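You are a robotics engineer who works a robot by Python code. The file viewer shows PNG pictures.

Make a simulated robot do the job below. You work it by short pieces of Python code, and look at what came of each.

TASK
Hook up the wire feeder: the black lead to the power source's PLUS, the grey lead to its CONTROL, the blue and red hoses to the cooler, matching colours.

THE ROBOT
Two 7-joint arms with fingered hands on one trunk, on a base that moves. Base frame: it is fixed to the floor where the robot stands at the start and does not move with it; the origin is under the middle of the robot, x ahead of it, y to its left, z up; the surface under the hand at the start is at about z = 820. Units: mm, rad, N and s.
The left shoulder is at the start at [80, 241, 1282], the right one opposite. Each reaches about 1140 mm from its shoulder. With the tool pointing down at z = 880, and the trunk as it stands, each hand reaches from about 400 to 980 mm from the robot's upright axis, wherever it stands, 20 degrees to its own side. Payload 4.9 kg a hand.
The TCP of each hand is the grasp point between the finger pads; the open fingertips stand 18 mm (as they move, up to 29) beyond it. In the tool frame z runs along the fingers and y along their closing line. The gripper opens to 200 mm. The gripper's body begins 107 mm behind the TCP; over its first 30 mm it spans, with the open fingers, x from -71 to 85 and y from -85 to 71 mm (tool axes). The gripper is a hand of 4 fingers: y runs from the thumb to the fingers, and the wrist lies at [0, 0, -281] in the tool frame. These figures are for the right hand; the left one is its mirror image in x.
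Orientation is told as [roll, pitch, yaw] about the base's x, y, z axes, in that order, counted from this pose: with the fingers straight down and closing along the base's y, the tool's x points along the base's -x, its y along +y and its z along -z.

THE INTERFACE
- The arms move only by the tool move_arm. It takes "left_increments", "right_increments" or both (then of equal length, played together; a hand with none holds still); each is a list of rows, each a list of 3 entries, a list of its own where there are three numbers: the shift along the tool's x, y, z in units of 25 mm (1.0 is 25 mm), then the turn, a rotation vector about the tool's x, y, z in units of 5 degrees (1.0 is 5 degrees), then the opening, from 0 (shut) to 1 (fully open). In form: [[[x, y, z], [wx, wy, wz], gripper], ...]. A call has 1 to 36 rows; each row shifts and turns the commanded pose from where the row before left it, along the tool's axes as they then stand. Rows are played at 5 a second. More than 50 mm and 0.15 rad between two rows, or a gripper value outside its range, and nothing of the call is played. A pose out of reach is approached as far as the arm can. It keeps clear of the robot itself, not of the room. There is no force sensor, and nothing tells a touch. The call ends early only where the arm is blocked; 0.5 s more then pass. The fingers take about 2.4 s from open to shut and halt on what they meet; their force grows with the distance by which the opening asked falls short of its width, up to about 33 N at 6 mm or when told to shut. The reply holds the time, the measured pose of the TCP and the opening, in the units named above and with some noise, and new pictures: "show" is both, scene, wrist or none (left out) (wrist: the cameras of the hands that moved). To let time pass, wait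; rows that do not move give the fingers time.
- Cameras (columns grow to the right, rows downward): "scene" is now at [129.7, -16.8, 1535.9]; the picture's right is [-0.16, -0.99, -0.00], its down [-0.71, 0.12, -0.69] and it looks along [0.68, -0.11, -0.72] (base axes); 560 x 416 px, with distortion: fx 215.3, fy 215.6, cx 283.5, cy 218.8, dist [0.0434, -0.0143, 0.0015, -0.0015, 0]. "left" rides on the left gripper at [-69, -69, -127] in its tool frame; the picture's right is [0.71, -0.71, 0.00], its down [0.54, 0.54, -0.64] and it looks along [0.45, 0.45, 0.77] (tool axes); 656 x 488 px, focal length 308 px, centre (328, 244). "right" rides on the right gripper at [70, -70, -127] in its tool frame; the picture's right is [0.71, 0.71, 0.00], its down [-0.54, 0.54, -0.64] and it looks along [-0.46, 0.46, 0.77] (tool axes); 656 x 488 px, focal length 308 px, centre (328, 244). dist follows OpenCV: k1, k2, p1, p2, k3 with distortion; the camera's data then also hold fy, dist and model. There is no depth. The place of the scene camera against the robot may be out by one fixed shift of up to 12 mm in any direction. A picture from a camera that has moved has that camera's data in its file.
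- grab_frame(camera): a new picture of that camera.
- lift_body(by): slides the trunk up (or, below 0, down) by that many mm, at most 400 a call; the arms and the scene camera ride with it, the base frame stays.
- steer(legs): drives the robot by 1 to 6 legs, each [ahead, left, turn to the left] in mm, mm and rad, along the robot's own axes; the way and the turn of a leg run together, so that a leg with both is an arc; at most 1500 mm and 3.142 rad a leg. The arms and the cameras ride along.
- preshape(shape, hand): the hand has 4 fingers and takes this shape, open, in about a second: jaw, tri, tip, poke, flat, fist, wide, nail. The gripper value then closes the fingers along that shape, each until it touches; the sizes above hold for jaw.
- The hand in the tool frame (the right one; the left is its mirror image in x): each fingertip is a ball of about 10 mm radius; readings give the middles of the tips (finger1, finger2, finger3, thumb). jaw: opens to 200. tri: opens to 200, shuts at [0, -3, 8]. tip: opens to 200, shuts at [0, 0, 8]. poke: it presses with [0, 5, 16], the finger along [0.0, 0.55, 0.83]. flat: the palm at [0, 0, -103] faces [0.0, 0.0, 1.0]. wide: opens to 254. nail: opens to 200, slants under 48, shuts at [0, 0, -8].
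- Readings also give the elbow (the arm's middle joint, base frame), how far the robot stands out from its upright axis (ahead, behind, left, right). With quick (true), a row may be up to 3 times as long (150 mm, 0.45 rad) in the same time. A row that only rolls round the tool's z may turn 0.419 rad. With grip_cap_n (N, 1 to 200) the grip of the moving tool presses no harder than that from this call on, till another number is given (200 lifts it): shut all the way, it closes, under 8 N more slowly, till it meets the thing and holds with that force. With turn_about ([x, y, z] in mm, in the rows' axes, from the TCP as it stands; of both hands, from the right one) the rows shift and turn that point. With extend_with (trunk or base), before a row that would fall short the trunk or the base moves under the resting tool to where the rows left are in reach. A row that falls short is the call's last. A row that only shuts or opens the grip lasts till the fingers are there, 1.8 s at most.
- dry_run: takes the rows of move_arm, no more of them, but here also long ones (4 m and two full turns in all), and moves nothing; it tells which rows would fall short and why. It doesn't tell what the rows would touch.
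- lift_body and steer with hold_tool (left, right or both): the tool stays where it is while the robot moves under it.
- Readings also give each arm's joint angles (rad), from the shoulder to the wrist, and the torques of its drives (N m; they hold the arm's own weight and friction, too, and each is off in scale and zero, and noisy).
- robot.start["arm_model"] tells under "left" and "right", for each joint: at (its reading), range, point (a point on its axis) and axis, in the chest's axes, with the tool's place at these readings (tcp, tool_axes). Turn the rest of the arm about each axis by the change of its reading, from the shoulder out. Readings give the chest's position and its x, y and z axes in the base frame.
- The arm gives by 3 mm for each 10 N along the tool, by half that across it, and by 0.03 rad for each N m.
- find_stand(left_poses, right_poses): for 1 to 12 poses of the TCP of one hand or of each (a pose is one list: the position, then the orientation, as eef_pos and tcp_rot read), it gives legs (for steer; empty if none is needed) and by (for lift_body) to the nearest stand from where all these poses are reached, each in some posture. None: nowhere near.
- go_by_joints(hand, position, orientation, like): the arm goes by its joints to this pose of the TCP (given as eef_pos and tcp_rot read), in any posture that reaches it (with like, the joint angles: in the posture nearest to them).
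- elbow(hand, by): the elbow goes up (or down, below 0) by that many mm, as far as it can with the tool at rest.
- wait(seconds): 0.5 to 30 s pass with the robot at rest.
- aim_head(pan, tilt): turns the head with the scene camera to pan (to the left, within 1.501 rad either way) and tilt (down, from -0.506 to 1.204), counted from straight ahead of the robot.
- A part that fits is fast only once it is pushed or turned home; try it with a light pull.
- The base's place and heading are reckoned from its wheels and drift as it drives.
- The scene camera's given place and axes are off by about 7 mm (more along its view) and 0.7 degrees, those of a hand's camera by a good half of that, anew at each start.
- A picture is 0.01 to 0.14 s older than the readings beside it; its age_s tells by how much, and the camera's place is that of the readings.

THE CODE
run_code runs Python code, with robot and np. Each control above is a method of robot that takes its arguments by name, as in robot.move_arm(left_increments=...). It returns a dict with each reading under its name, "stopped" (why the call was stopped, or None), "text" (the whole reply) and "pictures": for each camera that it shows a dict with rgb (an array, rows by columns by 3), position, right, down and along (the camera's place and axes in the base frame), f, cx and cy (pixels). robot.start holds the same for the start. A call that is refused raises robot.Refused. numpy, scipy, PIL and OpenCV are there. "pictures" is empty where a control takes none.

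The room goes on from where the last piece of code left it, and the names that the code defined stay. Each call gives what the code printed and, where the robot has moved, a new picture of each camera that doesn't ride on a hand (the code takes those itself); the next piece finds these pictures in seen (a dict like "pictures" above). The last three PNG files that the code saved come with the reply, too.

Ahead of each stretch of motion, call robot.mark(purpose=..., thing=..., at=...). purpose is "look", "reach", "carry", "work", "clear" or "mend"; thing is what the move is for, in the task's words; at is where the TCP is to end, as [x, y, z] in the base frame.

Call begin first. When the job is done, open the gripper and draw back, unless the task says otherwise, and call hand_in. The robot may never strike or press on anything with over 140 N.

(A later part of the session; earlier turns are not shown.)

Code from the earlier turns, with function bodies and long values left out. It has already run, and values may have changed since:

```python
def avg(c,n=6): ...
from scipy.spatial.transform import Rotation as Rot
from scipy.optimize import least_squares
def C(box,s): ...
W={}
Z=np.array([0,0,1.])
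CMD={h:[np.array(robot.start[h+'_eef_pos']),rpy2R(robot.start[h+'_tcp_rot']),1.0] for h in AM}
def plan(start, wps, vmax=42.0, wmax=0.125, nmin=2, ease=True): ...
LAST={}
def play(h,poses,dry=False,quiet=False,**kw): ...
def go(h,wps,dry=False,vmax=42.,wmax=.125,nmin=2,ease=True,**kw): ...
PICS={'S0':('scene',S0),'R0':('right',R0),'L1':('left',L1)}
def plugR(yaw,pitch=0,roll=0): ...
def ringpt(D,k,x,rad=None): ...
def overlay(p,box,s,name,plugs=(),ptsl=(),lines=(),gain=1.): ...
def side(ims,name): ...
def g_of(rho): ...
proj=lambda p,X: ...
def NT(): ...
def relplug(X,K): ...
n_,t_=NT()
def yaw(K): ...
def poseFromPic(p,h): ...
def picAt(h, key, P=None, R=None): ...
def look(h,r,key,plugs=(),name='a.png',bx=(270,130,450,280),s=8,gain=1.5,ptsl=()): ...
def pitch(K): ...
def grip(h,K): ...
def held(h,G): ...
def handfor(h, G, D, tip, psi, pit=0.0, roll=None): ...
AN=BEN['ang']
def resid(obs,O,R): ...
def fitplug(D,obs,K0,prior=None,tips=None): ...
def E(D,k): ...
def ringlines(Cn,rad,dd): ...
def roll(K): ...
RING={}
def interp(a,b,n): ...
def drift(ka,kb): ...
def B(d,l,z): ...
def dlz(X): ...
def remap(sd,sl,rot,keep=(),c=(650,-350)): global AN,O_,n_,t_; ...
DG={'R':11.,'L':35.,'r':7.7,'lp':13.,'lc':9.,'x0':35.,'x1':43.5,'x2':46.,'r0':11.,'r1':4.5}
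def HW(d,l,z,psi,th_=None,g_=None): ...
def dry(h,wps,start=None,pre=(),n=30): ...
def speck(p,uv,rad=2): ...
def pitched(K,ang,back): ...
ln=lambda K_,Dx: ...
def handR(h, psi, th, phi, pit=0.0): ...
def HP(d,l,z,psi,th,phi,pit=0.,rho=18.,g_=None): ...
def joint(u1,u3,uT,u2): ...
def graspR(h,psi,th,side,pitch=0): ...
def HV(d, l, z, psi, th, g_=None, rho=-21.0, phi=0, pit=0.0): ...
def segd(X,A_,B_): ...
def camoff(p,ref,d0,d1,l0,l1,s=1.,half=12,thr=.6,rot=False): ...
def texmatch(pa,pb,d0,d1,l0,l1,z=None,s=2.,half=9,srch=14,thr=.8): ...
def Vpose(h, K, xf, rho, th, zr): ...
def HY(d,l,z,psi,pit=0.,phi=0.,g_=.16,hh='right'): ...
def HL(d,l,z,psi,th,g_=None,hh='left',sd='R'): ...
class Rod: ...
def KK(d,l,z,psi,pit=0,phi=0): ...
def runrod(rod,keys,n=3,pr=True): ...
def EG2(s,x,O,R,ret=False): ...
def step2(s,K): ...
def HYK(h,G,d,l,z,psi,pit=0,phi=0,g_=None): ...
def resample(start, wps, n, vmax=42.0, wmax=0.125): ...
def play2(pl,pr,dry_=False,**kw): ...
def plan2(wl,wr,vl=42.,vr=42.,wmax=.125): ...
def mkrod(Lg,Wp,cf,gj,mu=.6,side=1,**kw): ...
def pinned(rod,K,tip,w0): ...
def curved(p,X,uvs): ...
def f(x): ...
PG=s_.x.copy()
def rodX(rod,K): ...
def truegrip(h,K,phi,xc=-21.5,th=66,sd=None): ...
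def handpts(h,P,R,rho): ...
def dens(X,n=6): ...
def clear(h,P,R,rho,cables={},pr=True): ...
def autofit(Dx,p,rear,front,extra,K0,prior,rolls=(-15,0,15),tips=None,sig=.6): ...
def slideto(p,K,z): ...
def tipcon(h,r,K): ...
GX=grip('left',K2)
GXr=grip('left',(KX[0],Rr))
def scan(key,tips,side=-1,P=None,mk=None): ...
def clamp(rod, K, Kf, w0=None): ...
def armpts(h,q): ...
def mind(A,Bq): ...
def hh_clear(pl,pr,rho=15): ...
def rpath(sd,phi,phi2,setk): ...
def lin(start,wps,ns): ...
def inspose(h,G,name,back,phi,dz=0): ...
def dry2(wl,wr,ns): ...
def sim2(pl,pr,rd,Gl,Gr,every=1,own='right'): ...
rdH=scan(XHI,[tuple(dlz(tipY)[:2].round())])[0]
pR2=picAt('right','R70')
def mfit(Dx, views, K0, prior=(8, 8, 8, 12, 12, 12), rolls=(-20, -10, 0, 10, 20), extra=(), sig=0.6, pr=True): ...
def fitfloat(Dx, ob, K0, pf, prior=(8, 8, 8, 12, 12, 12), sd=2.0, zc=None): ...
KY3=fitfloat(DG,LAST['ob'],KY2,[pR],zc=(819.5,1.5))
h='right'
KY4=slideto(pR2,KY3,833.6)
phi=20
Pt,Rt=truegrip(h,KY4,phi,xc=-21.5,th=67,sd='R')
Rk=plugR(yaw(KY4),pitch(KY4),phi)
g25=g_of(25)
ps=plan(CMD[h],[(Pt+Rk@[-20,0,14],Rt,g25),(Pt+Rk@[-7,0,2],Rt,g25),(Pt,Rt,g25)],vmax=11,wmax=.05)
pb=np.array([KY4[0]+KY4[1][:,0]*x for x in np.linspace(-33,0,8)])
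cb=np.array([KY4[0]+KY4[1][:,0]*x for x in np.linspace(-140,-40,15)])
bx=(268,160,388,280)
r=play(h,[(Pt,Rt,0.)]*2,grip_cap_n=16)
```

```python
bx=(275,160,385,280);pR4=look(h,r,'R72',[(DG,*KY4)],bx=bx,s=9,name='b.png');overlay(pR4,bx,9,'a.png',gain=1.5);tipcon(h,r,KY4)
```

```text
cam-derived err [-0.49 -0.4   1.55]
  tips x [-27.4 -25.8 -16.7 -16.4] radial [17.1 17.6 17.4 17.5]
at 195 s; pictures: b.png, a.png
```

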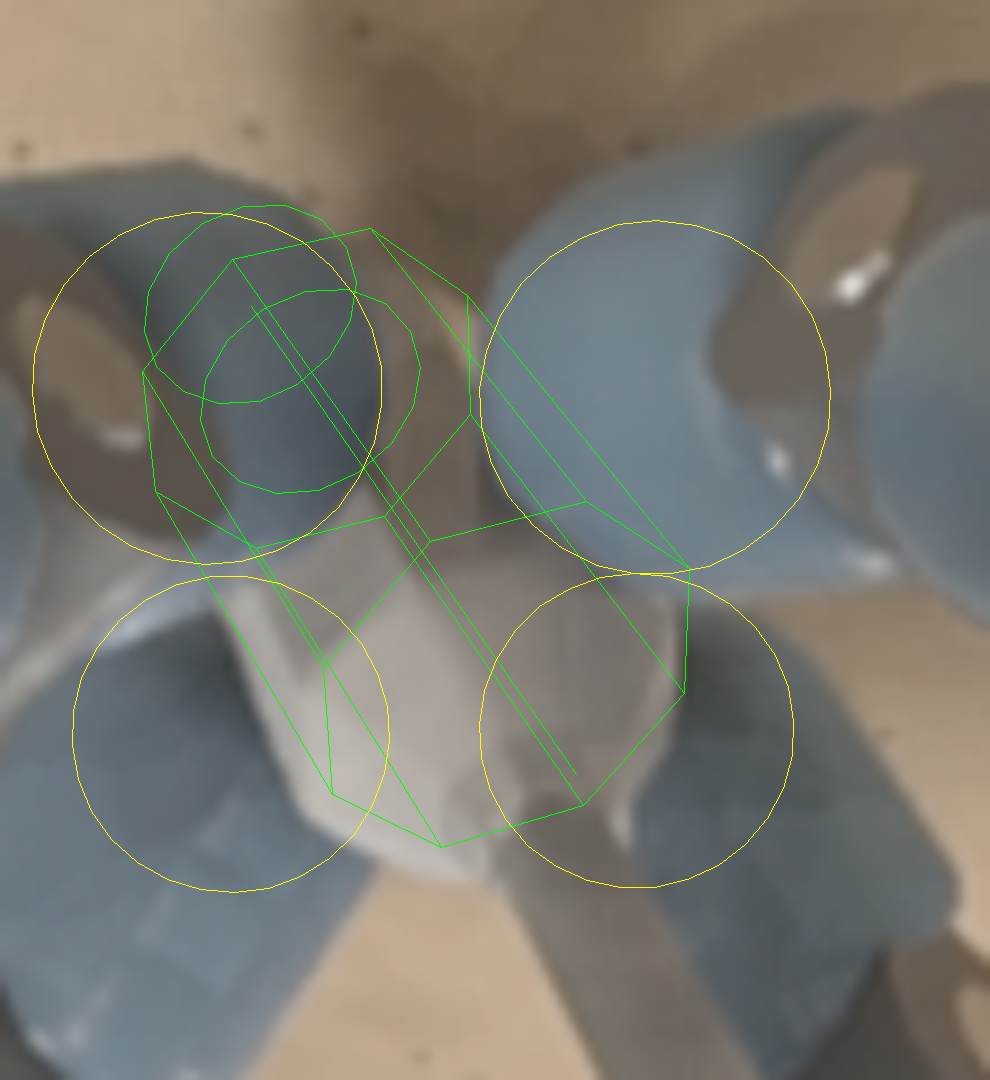

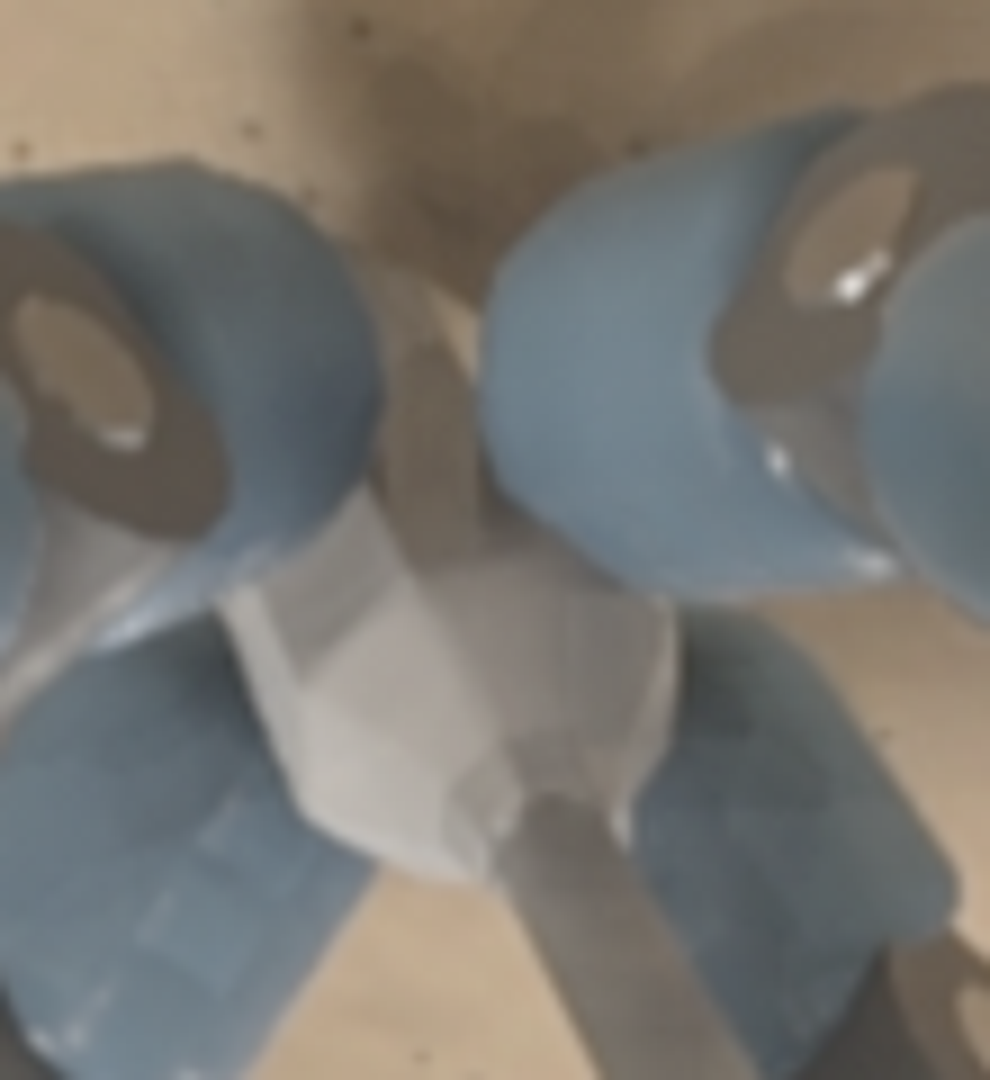

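```python
c=C(bx,9)
KY5=mfit(DG,[(pR4,[c(*u) for u in [(412,578),(302,692),(305,818),(420,880),(678,600),(670,745)]],[c(418,275)])],KY4,rolls=(-8,0,8),extra=[(pR4,np.array([-45.,0,0]),c(562,850),1.2)])
ob=LAST['ob'];U=np.array([proj(pR4,KY5[0]+KY5[1]@ringpt(DG,k,-33)) for k in range(8)]);kk=lambda u:int(np.linalg.norm(U-c(*u),axis=1).argmin())
ob+=[(pR4,E(DG,kk((305,818))),c(218,600),.4),(pR4,E(DG,kk((412,578))),c(368,490),.4),(pR4,E(DG,kk((302,692))),c(252,590),.5),(pR4,E(DG,kk((565,540))),c(470,380),.5)]
KY5=fitplug(DG,ob,KY5);tipcon(h,r,KY5);print(dlz(KY5[0]),yaw(KY5)-AN,pitch(KY5),roll(KY5))
overlay(pR4,bx,9,'b.png',[(DG,*KY5)],lines=ln(KY5,DG),gain=1.5)
GY=grip('right',KY5);GYr=grip('right',(KY5[0],plugR(yaw(KY5),pitch(KY5),58)));print(GY)
```

```text
fit d [ 0.14  0.18 -4.72 -7.67  5.85 -3.44] sd [1.12 0.38 1.02 0.8  0.78 0.67] res [-0.5 -0.6 -0.6 -1.2 -0.3 -0.5  1.  -0.2  0.6 -0.1 -0.1  3.1  0.7 -0.4 -1.  -0.5] yaw,pitch -21.5 -56.8
  at [ 640.6 -346.6  832.7] head -34.7 pitch -56.8 roll 70.2
fit d [-0.6   0.15  0.56  0.28 -0.16  0.56] sd [1.02 0.41 0.7  0.59 0.72 0.54] res [-0.4 -0.6 -0.7 -1.3 -0.5 -0.4  0.7  0.1  0.3  0.3 -0.2  3.   0.6 -0.2 -1.9 -0.3  0.5 -0.3  1.   0.4] yaw,pitch -21.4 -56.3
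  tips x [-26.6 -23.9 -17.3 -18.1] radial [19.4 16.1 15.8 19.9]
[ 640.25 -347.    833.37] -34.58559027557279 -56.25052523686253 70.52203099566195
(array([-6.89, -1.9 , 28.29]), array([[-0.24, -0.97,  0.  ],
       [-0.18,  0.04, -0.98],
       [ 0.96, -0.23, -0.18]]))
at 195 s; pictures: b.png
```

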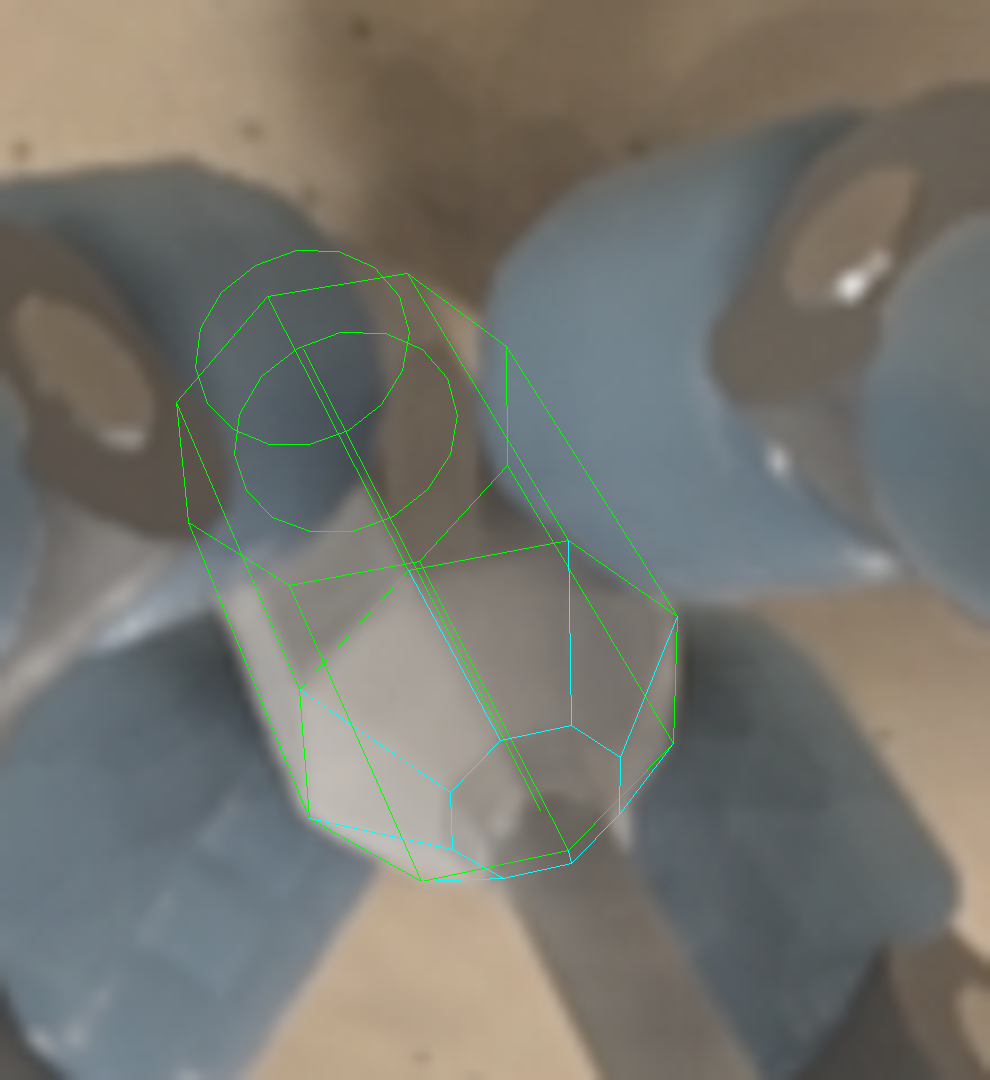

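```python
x=robot.grab_frame(camera='right');print([k for k in x.keys()])
def tipsavg(h,n=8):
    return np.mean([robot.grab_frame(camera=h)[h+'_fingertips'] for _ in range(n)],0)
def fitscale(Dx,ob,K0,T,sc=None,prior=(8,8,8,12,12,12)):
    def mk(x): return K0[0]+K0[1]@x[:3],K0[1]@Rot.from_rotvec(np.radians(x[3:6])).as_matrix()
    def f(x):
        O,R=mk(x);t=relplug(T,(O,R));rr=np.hypot(t[:,1],t[:,2])
        return np.concatenate([resid(ob,O,R*(1+x[6]/100)),(rr-rr.mean())/.5,x[:6]/np.array(prior),[x[6]/5 if sc is None else (x[6]-sc)/.1]])
    s_=least_squares(f,np.zeros(7));K=mk(s_.x);sd=np.sqrt(np.diag(np.linalg.inv(s_.jac.T@s_.jac)));t=relplug(T,K)
    print('x',s_.x.round(1),'sd',sd.round(1),'rad',np.hypot(t[:,1],t[:,2]).round(1),'tx',t[:,0].round(1),'max res',np.abs(s_.fun).max().round(1));return K
obY=ob
try:
    TR=tipsavg('right');TLf=tipsavg('left');print(TR,TLf)
except Exception as e: print(e);TR=np.array(r['right_fingertips']);TLf=np.array(r['left_fingertips'])
KY6=fitscale(DG,obY,KY5,CMD['right'][0]+TR@CMD['right'][1].T);print(grip('right',KY6))
```

```text
['stopped', 'text', 'taken', 'pictures']
'right_fingertips'
x [-3.6 -1.1  2.2 -0.2  0.  -0.2 -2.2] sd [0.6 0.3 0.4 0.6 0.7 0.5 0.8] rad [18.2 18.2 16.7 17.6] tx [-22.9 -20.2 -13.8 -14.5] max res 2.9
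(array([-4.93, -3.43, 24.7 ]), array([[-0.23, -0.97, -0.  ],
       [-0.18,  0.04, -0.98],
       [ 0.96, -0.23, -0.18]]))
at 198 s; pictures: none, as the robot has not moved
```

```python
KYm=((KY5[0]+KY6[0])/2,KY6[1]);GY=grip('right',KYm);GYr=grip('right',(KYm[0],plugR(yaw(KYm),pitch(KYm),58)))
Rstd=graspR('right',AN,73,'R');print('roll in standard attitude',roll((0,Rstd@GYr[1])),yaw((0,Rstd@GYr[1]))-AN,pitch((0,Rstd@GYr[1])))
wl=[HYK('left',GXr,745,-100,1130,16,-13,-18),HYK('left',GXr,752,-45,1010,3,-3,-34),inspose('left',GXr,'p_ctl',30,-38)]
wr=[HYK('right',GYr,648,-345,880,-33,-50,56),HYK('right',GYr,700,-305,960,-17,-20,42),HYK('right',GYr,745,-265,985,-6,-3,32)]
pl,pr=plan2(wl,wr,34,34,.1);print(len(pl))
rdc=mkrod(*PG,mu=.42,side=-1);rdc.w=rdH.w.copy();sim2(pl,pr,rdc,GXr,GYr,1,own='left')
play2(pl,pr,True);
```

```text
roll in standard attitude 31.73203506203033 2.233301015717835 -0.12003217119144674
15
[ 751. -128. 1167.] [ 641. -347.  849.] M [ 0.02 -0.07 -0.01] [-0.   -0.01  0.  ] F 0.51 cable-black 125 L {'bench': 318, 'box': 133, 'g': 18, 'black': 238} R {'bench': 25, 'box': 133, 'g': 2, 'black': 67} hh 71
[ 748. -119. 1157.] [ 647. -346.  876.] M [ 0.02 -0.06 -0.02] [-0.   -0.01  0.01] F 0.42 cable-black 128 L {'bench': 307, 'box': 128, 'g': 20, 'black': 228} R {'bench': 49, 'box': 132, 'g': 3, 'black': 73} hh 59
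[ 746. -109. 1144.] [ 654. -343.  894.] M [ 0.02 -0.05 -0.02] [-0.   -0.01  0.01] F 0.38 cable-black 128 L {'bench': 293, 'box': 122, 'g': 20, 'black': 216} R {'bench': 65, 'box': 130, 'g': 5, 'black': 75} hh 55
[ 745. -100. 1130.] [ 660. -339.  908.] M [ 0.02 -0.05 -0.02] [-0.   -0.01  0.01] F 0.35 cable-black 128 L {'bench': 278, 'box': 117, 'g': 20, 'black': 203} R {'bench': 77, 'box': 129, 'g': 8, 'black': 78} hh 43
[ 745.  -91. 1114.] [ 667. -334.  920.] M [ 0.02 -0.05 -0.02] [-0.01 -0.02  0.02] F 0.34 cable-black 127 L {'bench': 261, 'box': 106, 'g': 20, 'black': 189} R {'bench': 87, 'box': 128, 'g': 12, 'black': 79} hh 33
[ 746.  -84. 1098.] [ 673. -329.  930.] M [ 0.02 -0.04 -0.02] [-0.01 -0.02  0.01] F 0.32 cable-black 125 L {'bench': 243, 'box': 96, 'g': 20, 'black': 176} R {'bench': 95, 'box': 127, 'g': 15, 'black': 78} hh 28
[ 747.  -76. 1081.] [ 680. -323.  939.] M [ 0.02 -0.04 -0.02] [-0.01 -0.02  0.01] F 0.31 cable-black 123 L {'bench': 226, 'box': 86, 'g': 20, 'black': 162} R {'bench': 102, 'box': 123, 'g': 19, 'black': 77} hh 30
[ 747.  -69. 1064.] [ 687. -317.  948.] M [ 0.01 -0.04 -0.02] [-0.01 -0.03  0.01] F 0.30 cable-black 120 L {'bench': 208, 'box': 78, 'g': 20, 'black': 150} R {'bench': 108, 'box': 118, 'g': 19, 'black': 76} hh 22
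[ 748.  -62. 1047.] [ 694. -310.  955.] M [ 0.01 -0.04 -0.02] [-0.01 -0.03  0.01] F 0.29 cable-black 117 L {'bench': 191, 'box': 73, 'g': 19, 'black': 134} R {'bench': 114, 'box': 112, 'g': 19, 'black': 73} hh 19
[ 750.  -55. 1030.] [ 703. -303.  962.] M [ 0.01 -0.04 -0.01] [-0.01 -0.03  0.01] F 0.29 cable-black 111 L {'bench': 173, 'box': 71, 'g': 17, 'black': 115} R {'bench': 120, 'box': 106, 'g': 19, 'black': 71} hh 21
[ 752.  -47. 1013.] [ 712. -295.  969.] M [ 0.01 -0.04 -0.01] [-0.01 -0.04  0.01] F 0.28 cable-black 93 L {'bench': 156, 'box': 70, 'g': 14, 'black': 96} R {'bench': 125, 'box': 99, 'g': 18, 'black': 67} hh 23
[757. -39. 998.] [ 722. -286.  975.] M [ 0.01 -0.04 -0.01] [-0.01 -0.04  0.  ] F 0.27 cable-black 75 L {'bench': 140, 'box': 65, 'g': 12, 'black': 79} R {'bench': 128, 'box': 91, 'g': 17, 'black': 63} hh 23
[770. -34. 985.] [ 733. -276.  980.] M [ 0.01 -0.04 -0.01] [-0.01 -0.04 -0.  ] F 0.27 cable-black 57 L {'bench': 126, 'box': 53, 'g': 10, 'black': 63} R {'bench': 129, 'box': 82, 'g': 14, 'black': 58} hh 26
[780. -30. 976.] [ 741. -269.  984.] M [ 0.01 -0.04 -0.  ] [-0.01 -0.04 -0.  ] F 0.28 cable-black 44 L {'bench': 117, 'box': 43, 'g': 10, 'black': 52} R {'bench': 129, 'box': 75, 'g': 12, 'black': 54} hh 28
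[785. -29. 971.] [ 745. -265.  985.] M [ 0.01 -0.04 -0.  ] [-0.01 -0.04 -0.01] F 0.28 cable-black 38 L {'bench': 112, 'box': 38, 'g': 9, 'black': 48} R {'bench': 129, 'box': 72, 'g': 11, 'black': 52} hh 30
15 ['every row is in reach']
at 201 s; pictures: scene
```

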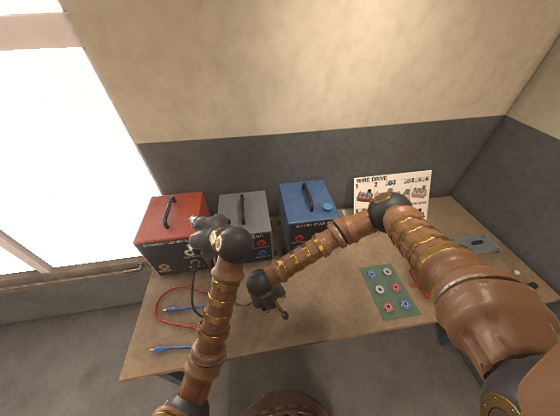

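```python
wr=[HYK('right',GYr,648,-350,878,-33,-50,56),HYK('right',GYr,698,-332,955,-17,-20,42),HYK('right',GYr,745,-285,985,-5,-3,32)]
pl,pr=plan2(wl,wr,34,34,.1);print(min(hh_clear(a,b) for a,b in zip(pl,pr)))
x=play2(pl,pr,True)
if 'every row' in x['text']:
    robot.mark(purpose='carry',thing='grey lead',at=[float(x) for x in wl[-1][0]]);r=play2(pl,pr)
```

```text
43.20294693518777
15 ['every row is in reach']
left t 208.5 stopped None pos [735.7 144.6 973.4] err [-3.59  1.21  0.61] rot err deg [-0.23 -0.04  0.11] w 22.0
  q [-0.086, -0.316, 0.188, 2.023, 0.234, -0.456, 0.606] elbow [80.8, -50.1, 1044.7] chest z 1481.8
  tips [[-21.2, -0.1, 7.2], [-0.5, 17.2, 7.1], [15.9, 0.5, 7.6], [0.2, -19.3, 6.5]]
right t 208.5 stopped None pos [ 762.2 -111.4  986.8] err [ 2.07  1.36 -1.51] rot err deg [-0.23 -0.22 -0.01] w 18.8
  q [-0.152, 1.463, -2.501, 1.852, 0.363, -1.799, 0.298] elbow [686.1, -325.7, 1397.1] chest z 1481.8
  tips [[18.4, 0.2, 8.4], [-0.2, 18.1, 8.7], [-18.0, -0.3, 7.7], [-0.5, -17.6, 6.8]]
at 209 s; pictures: scene
```

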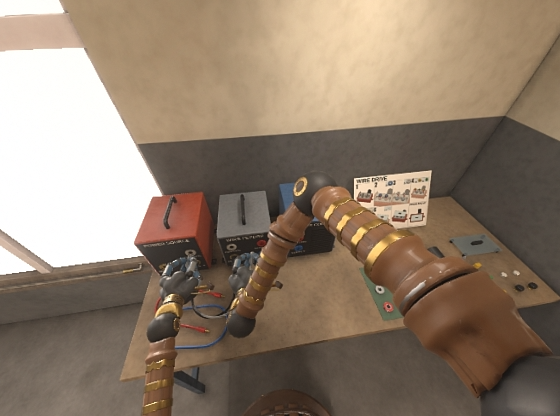

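```python
PICS['L73']=('left',avg('left',4));PICS['R73']=('right',avg('right',4));pL=picAt('left','L73');pR=picAt('right','R73')
print(poseFromPic(PICS['L73'][1],'left')[0]-CMD['left'][0],poseFromPic(PICS['R73'][1],'right')[0]-CMD['right'][0])
KX=held('left',GX);KY=held('right',GY)
rl=lambda nm:ringlines(W[nm],*RING['out'])+ringlines(W[nm],*RING['rim'])
overlay(pL,(0,0,656,488),2,'a.png',[(DG,*KX)],lines=rl('p_ctl')+rl('p_plus'),gain=1.3)
overlay(pR,(0,0,656,488),2,'b.png',[(DG,*KX),(DG,*KY)],lines=rl('p_ctl')+rl('f_ctl')+rl('f_out')+rl('f_in'),gain=1.3)
```

```text
[-3.16  0.31  0.92] [ 0.72  1.54 -0.84]
at 209 s; pictures: a.png, b.png
```

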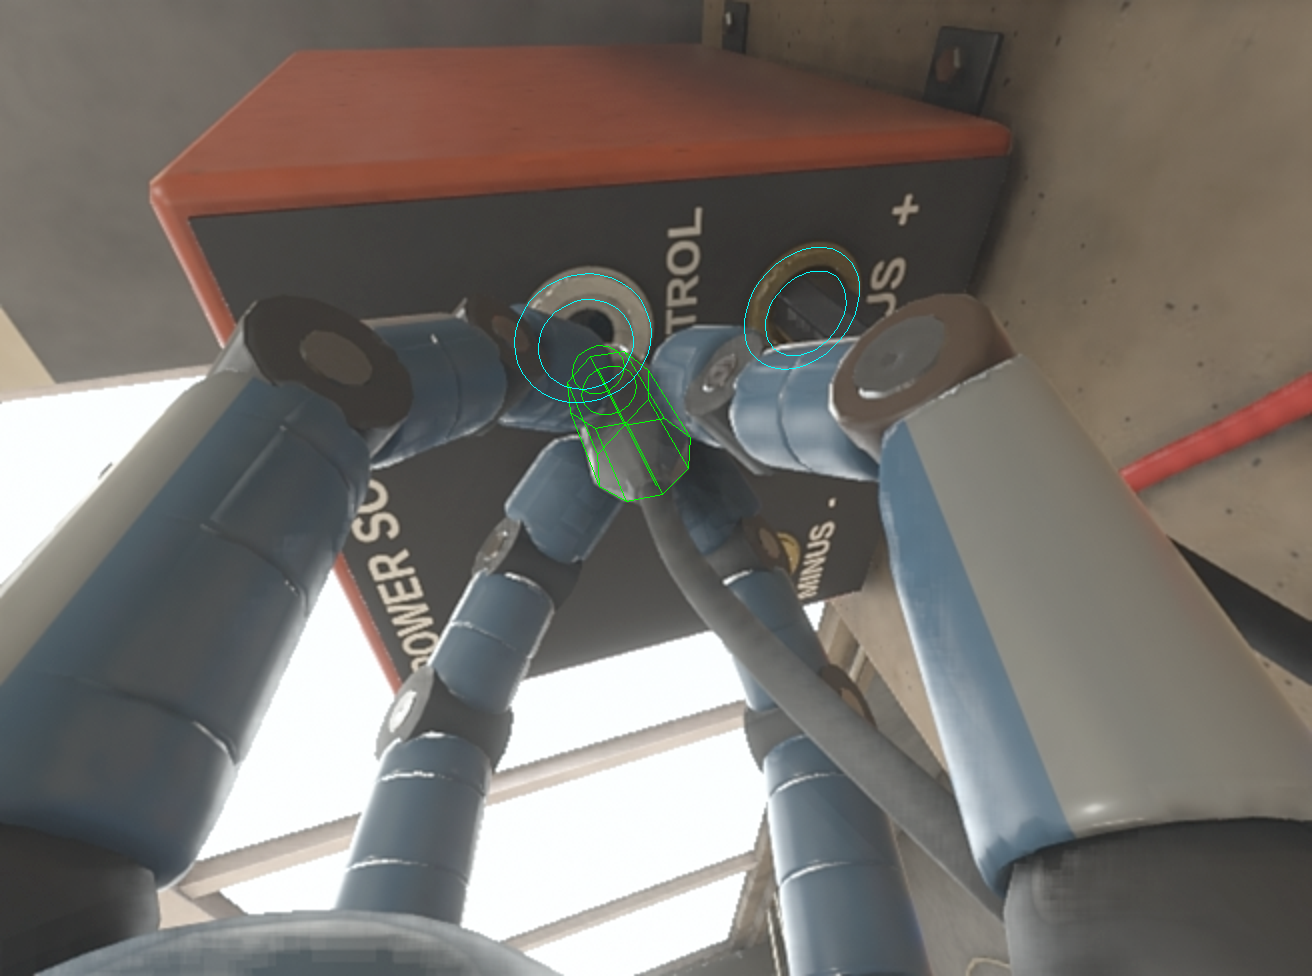

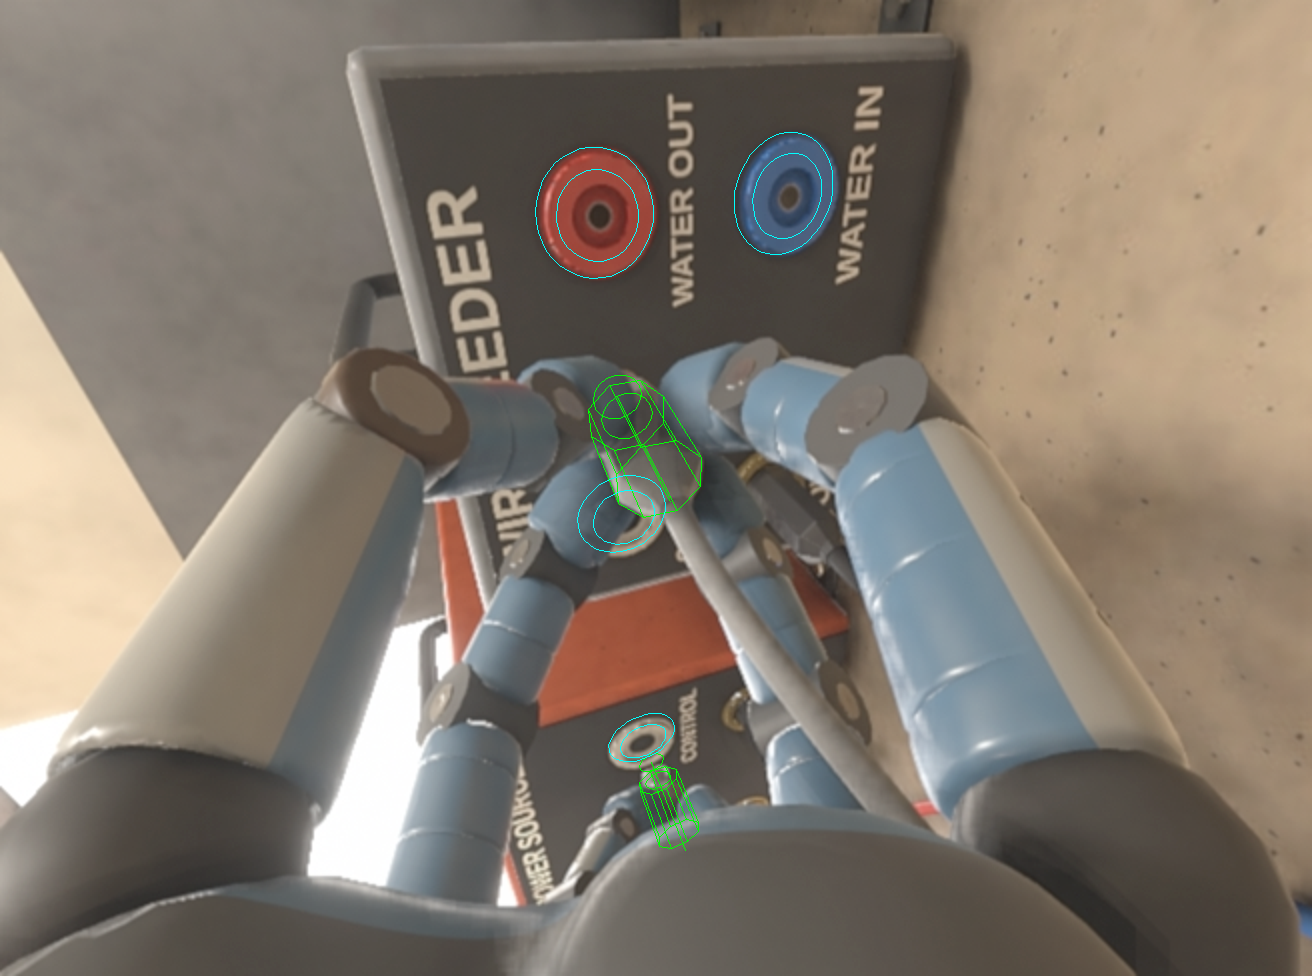

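```python
bxL=(250,125,360,260);bxR=(295,350,365,415)
side([overlay(pL,bxL,8,None,gain=1.5),overlay(pR,bxR,14,None,gain=1.2)],'a.png')
side([overlay(pL,bxL,8,None,[(DG,*KX)],lines=rl('p_ctl'),gain=1.5),overlay(pR,bxR,14,None,[(DG,*KX)],lines=rl('p_ctl'),gain=1.2)],'b.png')
```

```text
at 209 s; pictures: a.png, b.png
```

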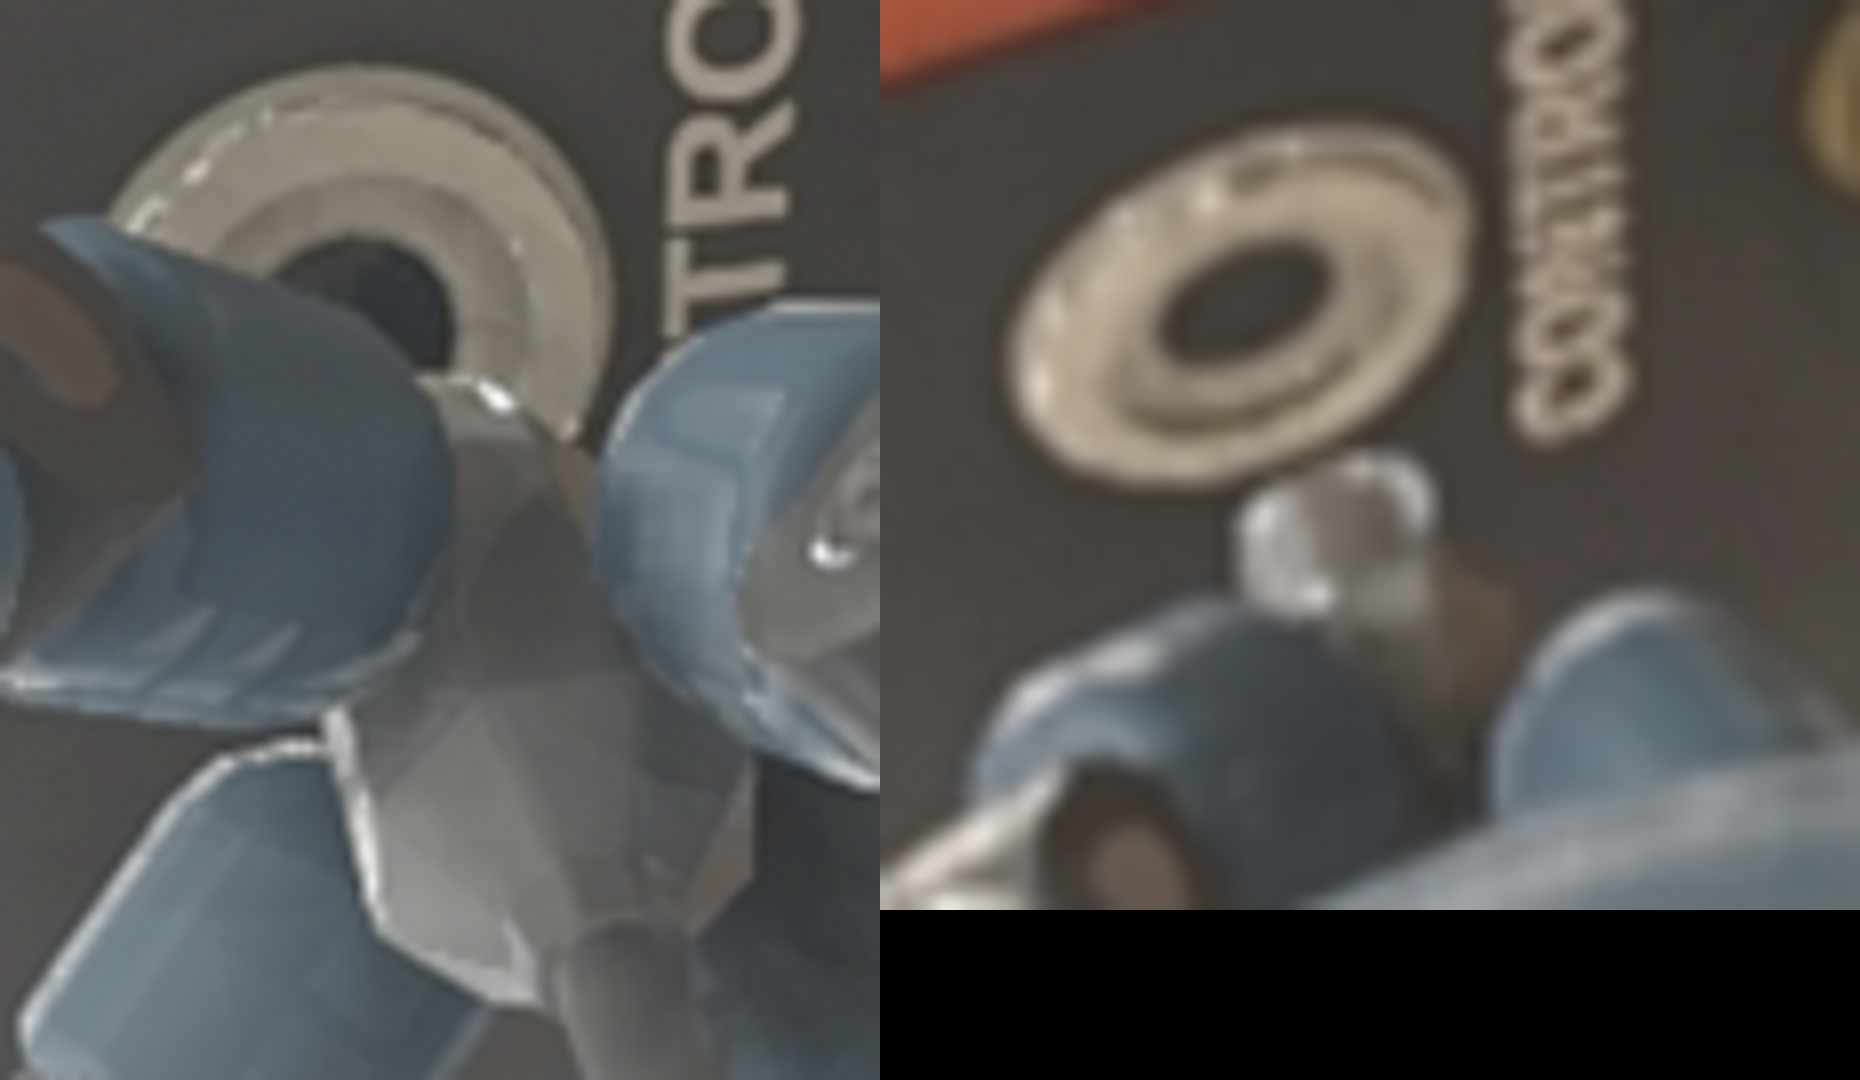

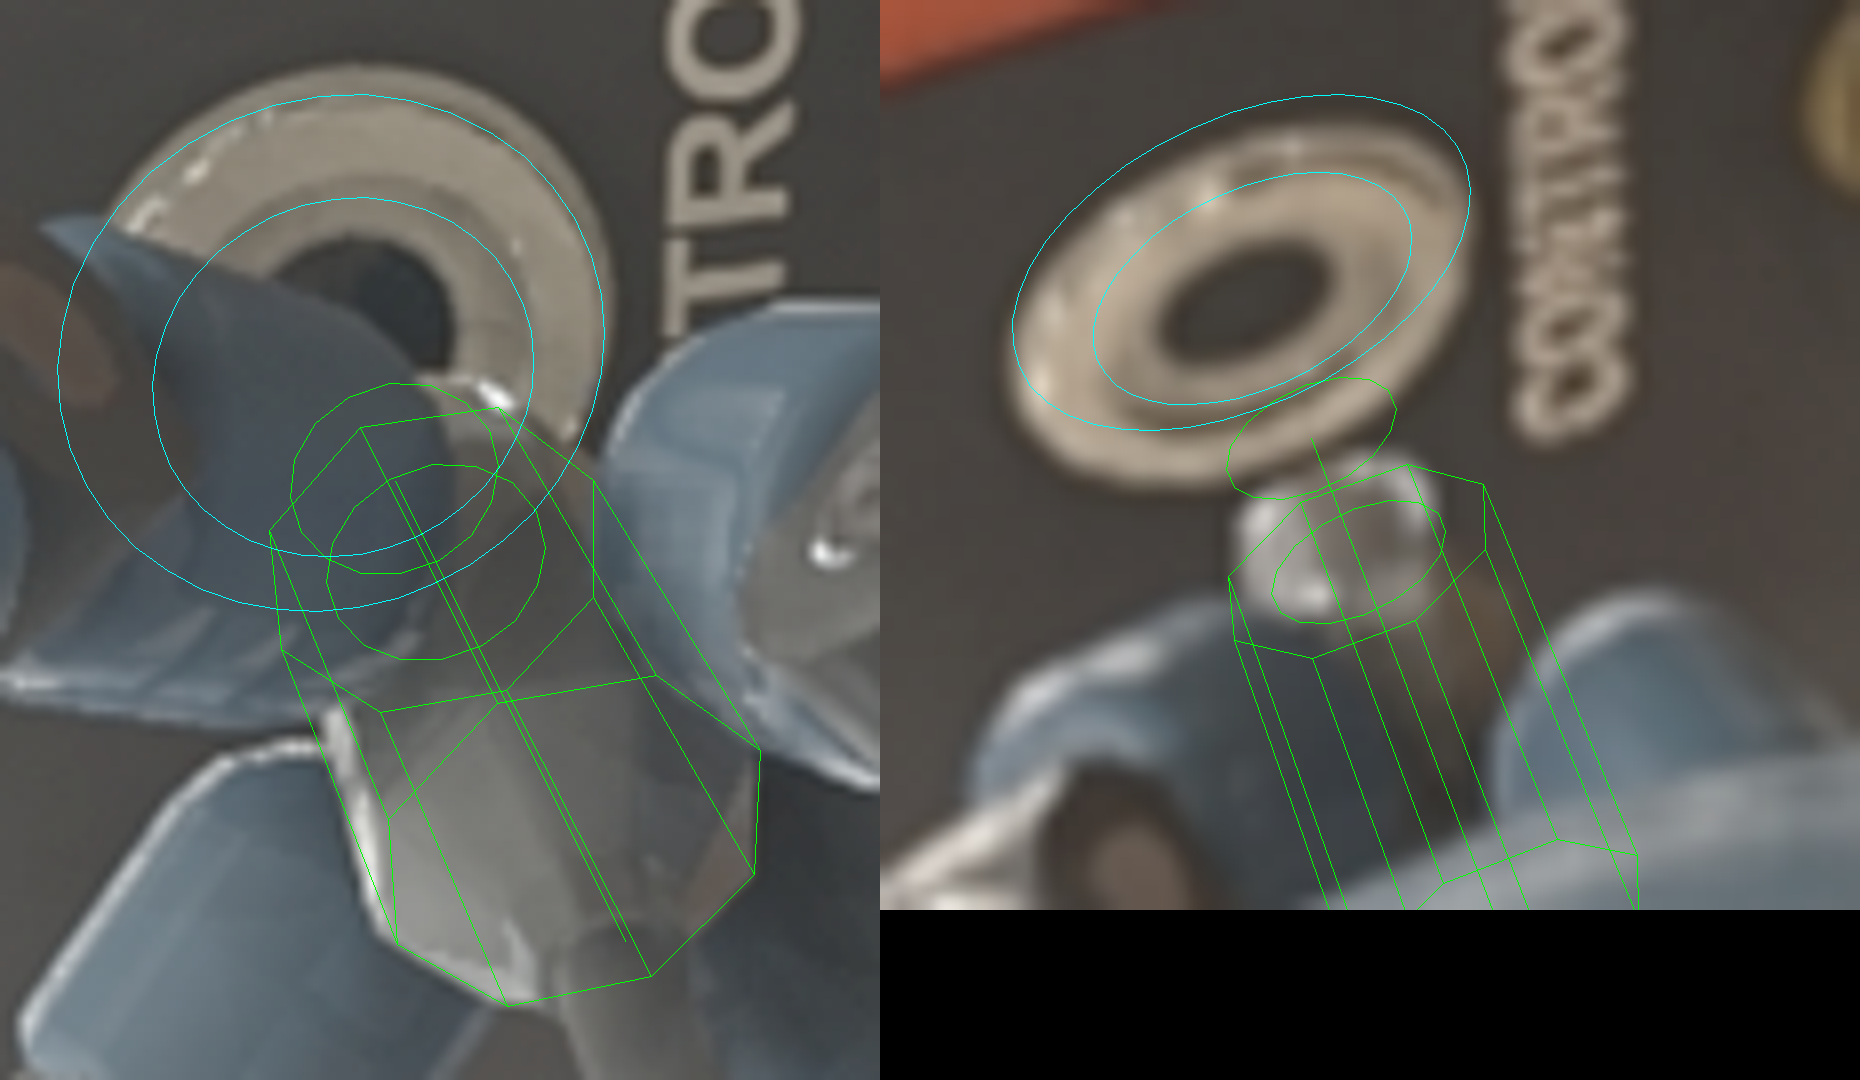

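```python
TT=np.linspace(0,2*np.pi,97)
def jointfit(Dx,ob,pc,sc,K0,S0,pf=(),T=None,scale=-1.5,sdS=(1.5,2.5,2.5),prior=(4,4,4,5,5,10),sdc=3.):
    # ob: plug corners/edges; pc: (pic,x,rad,uvs,sig) circles on the plug; sc: (pic,rad,dd,uvs,sig) circles of the socket (rad None: free hole radius)
    def mk(x):
        ps_={id(q):dict(q,position=q['position']+x[11+3*i:14+3*i]) for i,q in enumerate(pf)};g_=lambda q:ps_.get(id(q),q)
        return K0[0]+K0[1]@x[:3],K0[1]@Rot.from_rotvec(np.radians(x[3:6])).as_matrix(),S0+n_*x[6]+t_*x[7]+Z*x[8],g_
    def parts(x):
        O,R,S,g_=mk(x);Rs=R*(1+x[9]/100);e=[resid([(g_(o[0]),)+tuple(o[1:]) for o in ob],O,Rs)]
        for q,xx,rad,uvs,sg in pc: e.append(curved(g_(q),O+np.c_[np.full(97,xx),rad*np.cos(TT),rad*np.sin(TT)]@Rs.T,np.array(uvs))/sg)
        for q,rad,dd,uvs,sg in sc: rr=x[10] if rad is None else rad;e.append(curved(g_(q),S+n_*dd+rr*(np.cos(TT)[:,None]*t_+np.sin(TT)[:,None]*Z),np.array(uvs))/sg)
        if T is not None: t=relplug(T,(O,R));rr=np.hypot(t[:,1],t[:,2]);e.append((rr-rr.mean())/1.)
        return e
    f=lambda x:np.concatenate(parts(x)+[x[:6]/np.array(prior),x[6:9]/np.array(sdS),[(x[9]-scale)/.8,(x[10]-Dx['r']-.6)/1.],x[11:]/sdc])
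    x0=np.zeros(11+3*len(pf));x0[10]=Dx['r']+.6;s_=least_squares(f,x0);x=s_.x;O,R,S,g_=mk(x);Cv=np.linalg.inv(s_.jac.T@s_.jac)
    def off(x): O,R,S,_=mk(x);return dlz(O+R[:,0]*Dx['lp'])-dlz(S)
    Jo=np.array([(off(x+1e-4*e)-off(x))/1e-4 for e in np.eye(len(x))]).T
    print('x',x.round(1));print([np.abs(e).max().round(1) for e in parts(x)]);K=(O,R)
    print('tip-socket d,l,z',off(x).round(1),'+-',np.sqrt(np.diag(Jo@Cv@Jo.T)).round(1),'head %.1f pitch %.1f roll %.1f'%(yaw(K)-AN,pitch(K),roll(K)),'socket',dlz(S).round(1))
    return K,S,g_
cL=C(bxL,8);cR=lambda X,Y:C(bxR,14)(X-880,Y)
def kof(p,K,Dx,uv,x): U=np.array([proj(p,K[0]+K[1]@ringpt(Dx,k,x)) for k in range(8)]);return int(np.linalg.norm(U-uv,axis=1).argmin())
def corners(p,K,Dx,c,rear=(),front=(),sg=.6): return [(p,ringpt(Dx,kof(p,K,Dx,c(*u),x),x),c(*u),sg) for pts,x in ((rear,-Dx['L']),(front,0)) for u in pts]
ob=corners(pL,KX,DG,cL,[(478,688),(637,672),(753,755),(752,872),(378,932),(495,1003)],[(515,410)])
k6=kof(pL,KX,DG,cL(378,932),-33);ob+=[(pL,E(DG,k6),cL(325,715),.5),(pL,np.array([-45.,0,0]),cL(622,975),1.5)]
hole=[cL(*u) for u in [(280,275),(310,248),(350,235),(400,240),(435,270),(455,320),(452,365)]]
outp=[cL(*u) for u in [(115,205),(160,150),(230,95),(300,70),(370,64),(450,80),(520,118),(580,190),(610,270),(612,350)]]
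rimp=[cL(*u) for u in [(215,245),(260,205),(320,178),(380,175),(440,192),(495,238),(525,310)]]
holeR=[cR(*u) for u in [(1158,335),(1185,280),(1240,245),(1295,238),(1335,275),(1305,330),(1250,362),(1195,370)]]
pinR=[cR(*u) for u in [(1238,530),(1255,495),(1305,468),(1370,452),(1420,468),(1435,500)]]
TX=CMD['left'][0]+np.array(r['left_fingertips'])@CMD['left'][1].T
KXj,SX,g_=jointfit(DG,ob,[(pR,12,7.7,pinR,.5),(pL,12,7.7,[cL(425,376),cL(470,378)],.6)],[(pL,None,-.25,hole,.4),(pL,*RING['out'],outp,.4),(pL,*RING['rim'],rimp,.7),(pR,None,-.25,holeR,.4)],KX,W['p_ctl'],[pR],TX)
rs=lambda S,rh:ringlines(S,*RING['out'])+ringlines(S,*RING['rim'])+ringlines(S,rh,-.25)
side([overlay(pL,bxL,8,None,[(DG,*KXj)],lines=rs(SX,8.3),gain=1.5),overlay(g_(pR),bxR,14,None,[(DG,*KXj)],lines=rs(SX,8.3),gain=1.2)],'b.png')
```

```text
x [-3.  -0.8 -2.1 -0.8  2.4  3.6  0.7 -1.6 -1.  -1.4  8.6  3.9 -2.  -1.9]
[np.float64(2.0), np.float64(1.9), np.float64(0.6), np.float64(2.2), np.float64(1.4), np.float64(2.9), np.float64(0.7), np.float64(1.3)]
tip-socket d,l,z [-21.7  -0.2  -0.8] +- [0.6 0.4 0.3] head 0.8 pitch -4.3 roll -45.7 socket [815.8 -30.2 970.4]
at 209 s; pictures: b.png
```

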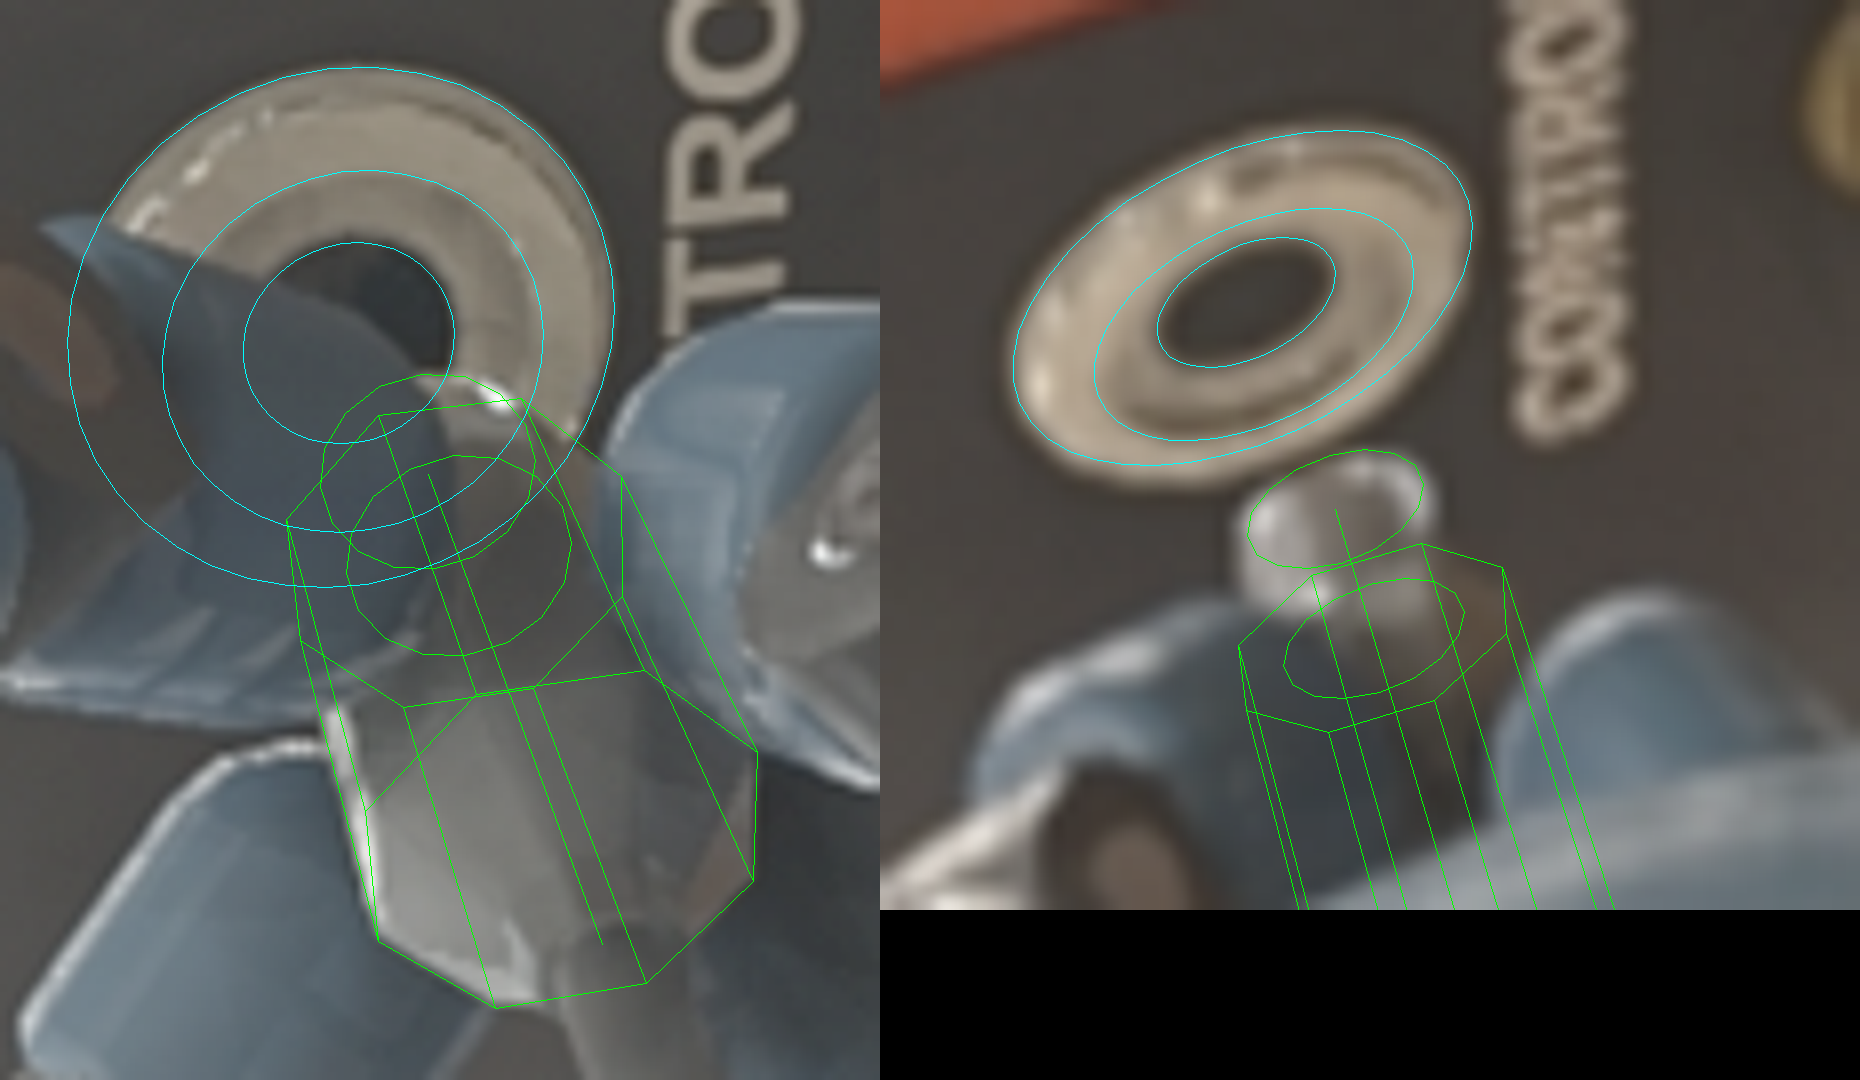

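```python
h='left';dro=roll(held(h,GXr))-roll(KXj);GX=grip(h,KXj);GXr=grip(h,(KXj[0],plugR(yaw(KXj),pitch(KXj),roll(KXj)+dro)))
P1,R1=handfor(h,GX,DG,SX-n_*4,AN,-.5)
robot.mark(purpose='carry',thing='grey lead',at=[float(x) for x in P1]);r=go(h,[(P1,R1,0.)],vmax=8,wmax=.03)
```

```text
left t 209.6 stopped None pos [756.2 148.  971. ] err [-0.03 -0.14 -0.01] rot err deg [0.16 0.03 0.17] w 22.0
  q [-0.141, -0.286, 0.236, 1.95, 0.311, -0.353, 0.529] elbow [94.6, -41.3, 1040.9] chest z 1481.8
  tips [[-21.2, -0.1, 7.2], [-0.5, 17.2, 7.1], [15.9, 0.5, 7.6], [0.2, -19.3, 6.5]]
at 210 s; pictures: scene
```

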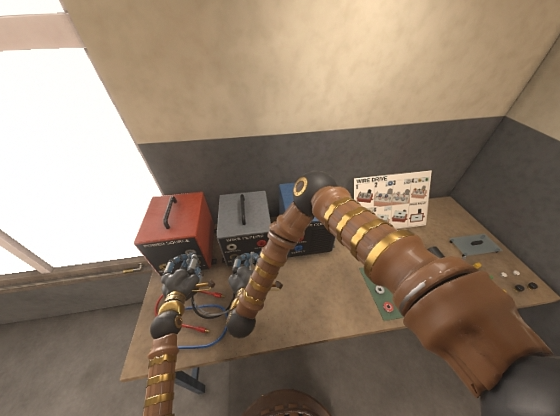

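```python
PICS['L74']=('left',avg('left',4));PICS['R74']=('right',avg('right',4));pL=picAt('left','L74');pR0=pR;pRs=g_(pR);pR=dict(pRs,rgb=PICS['R74'][1]['rgb'])
print(poseFromPic(PICS['L74'][1],'left')[0]-CMD['left'][0],poseFromPic(PICS['R74'][1],'right')[0]-CMD['right'][0])
KX=held('left',GX);bxL=(255,140,365,265)
side([overlay(pL,bxL,8,None,gain=1.5),overlay(pR,bxR,14,None,gain=1.2)],'a.png')
side([overlay(pL,bxL,8,None,[(DG,*KX)],lines=rs(SX,8.5),gain=1.5),overlay(pR,bxR,14,None,[(DG,*KX)],lines=rs(SX,8.5),gain=1.2)],'b.png')
```

```text
[-0.23  0.48 -0.16] [ 0.6   1.94 -0.87]
at 210 s; pictures: a.png, b.png
```

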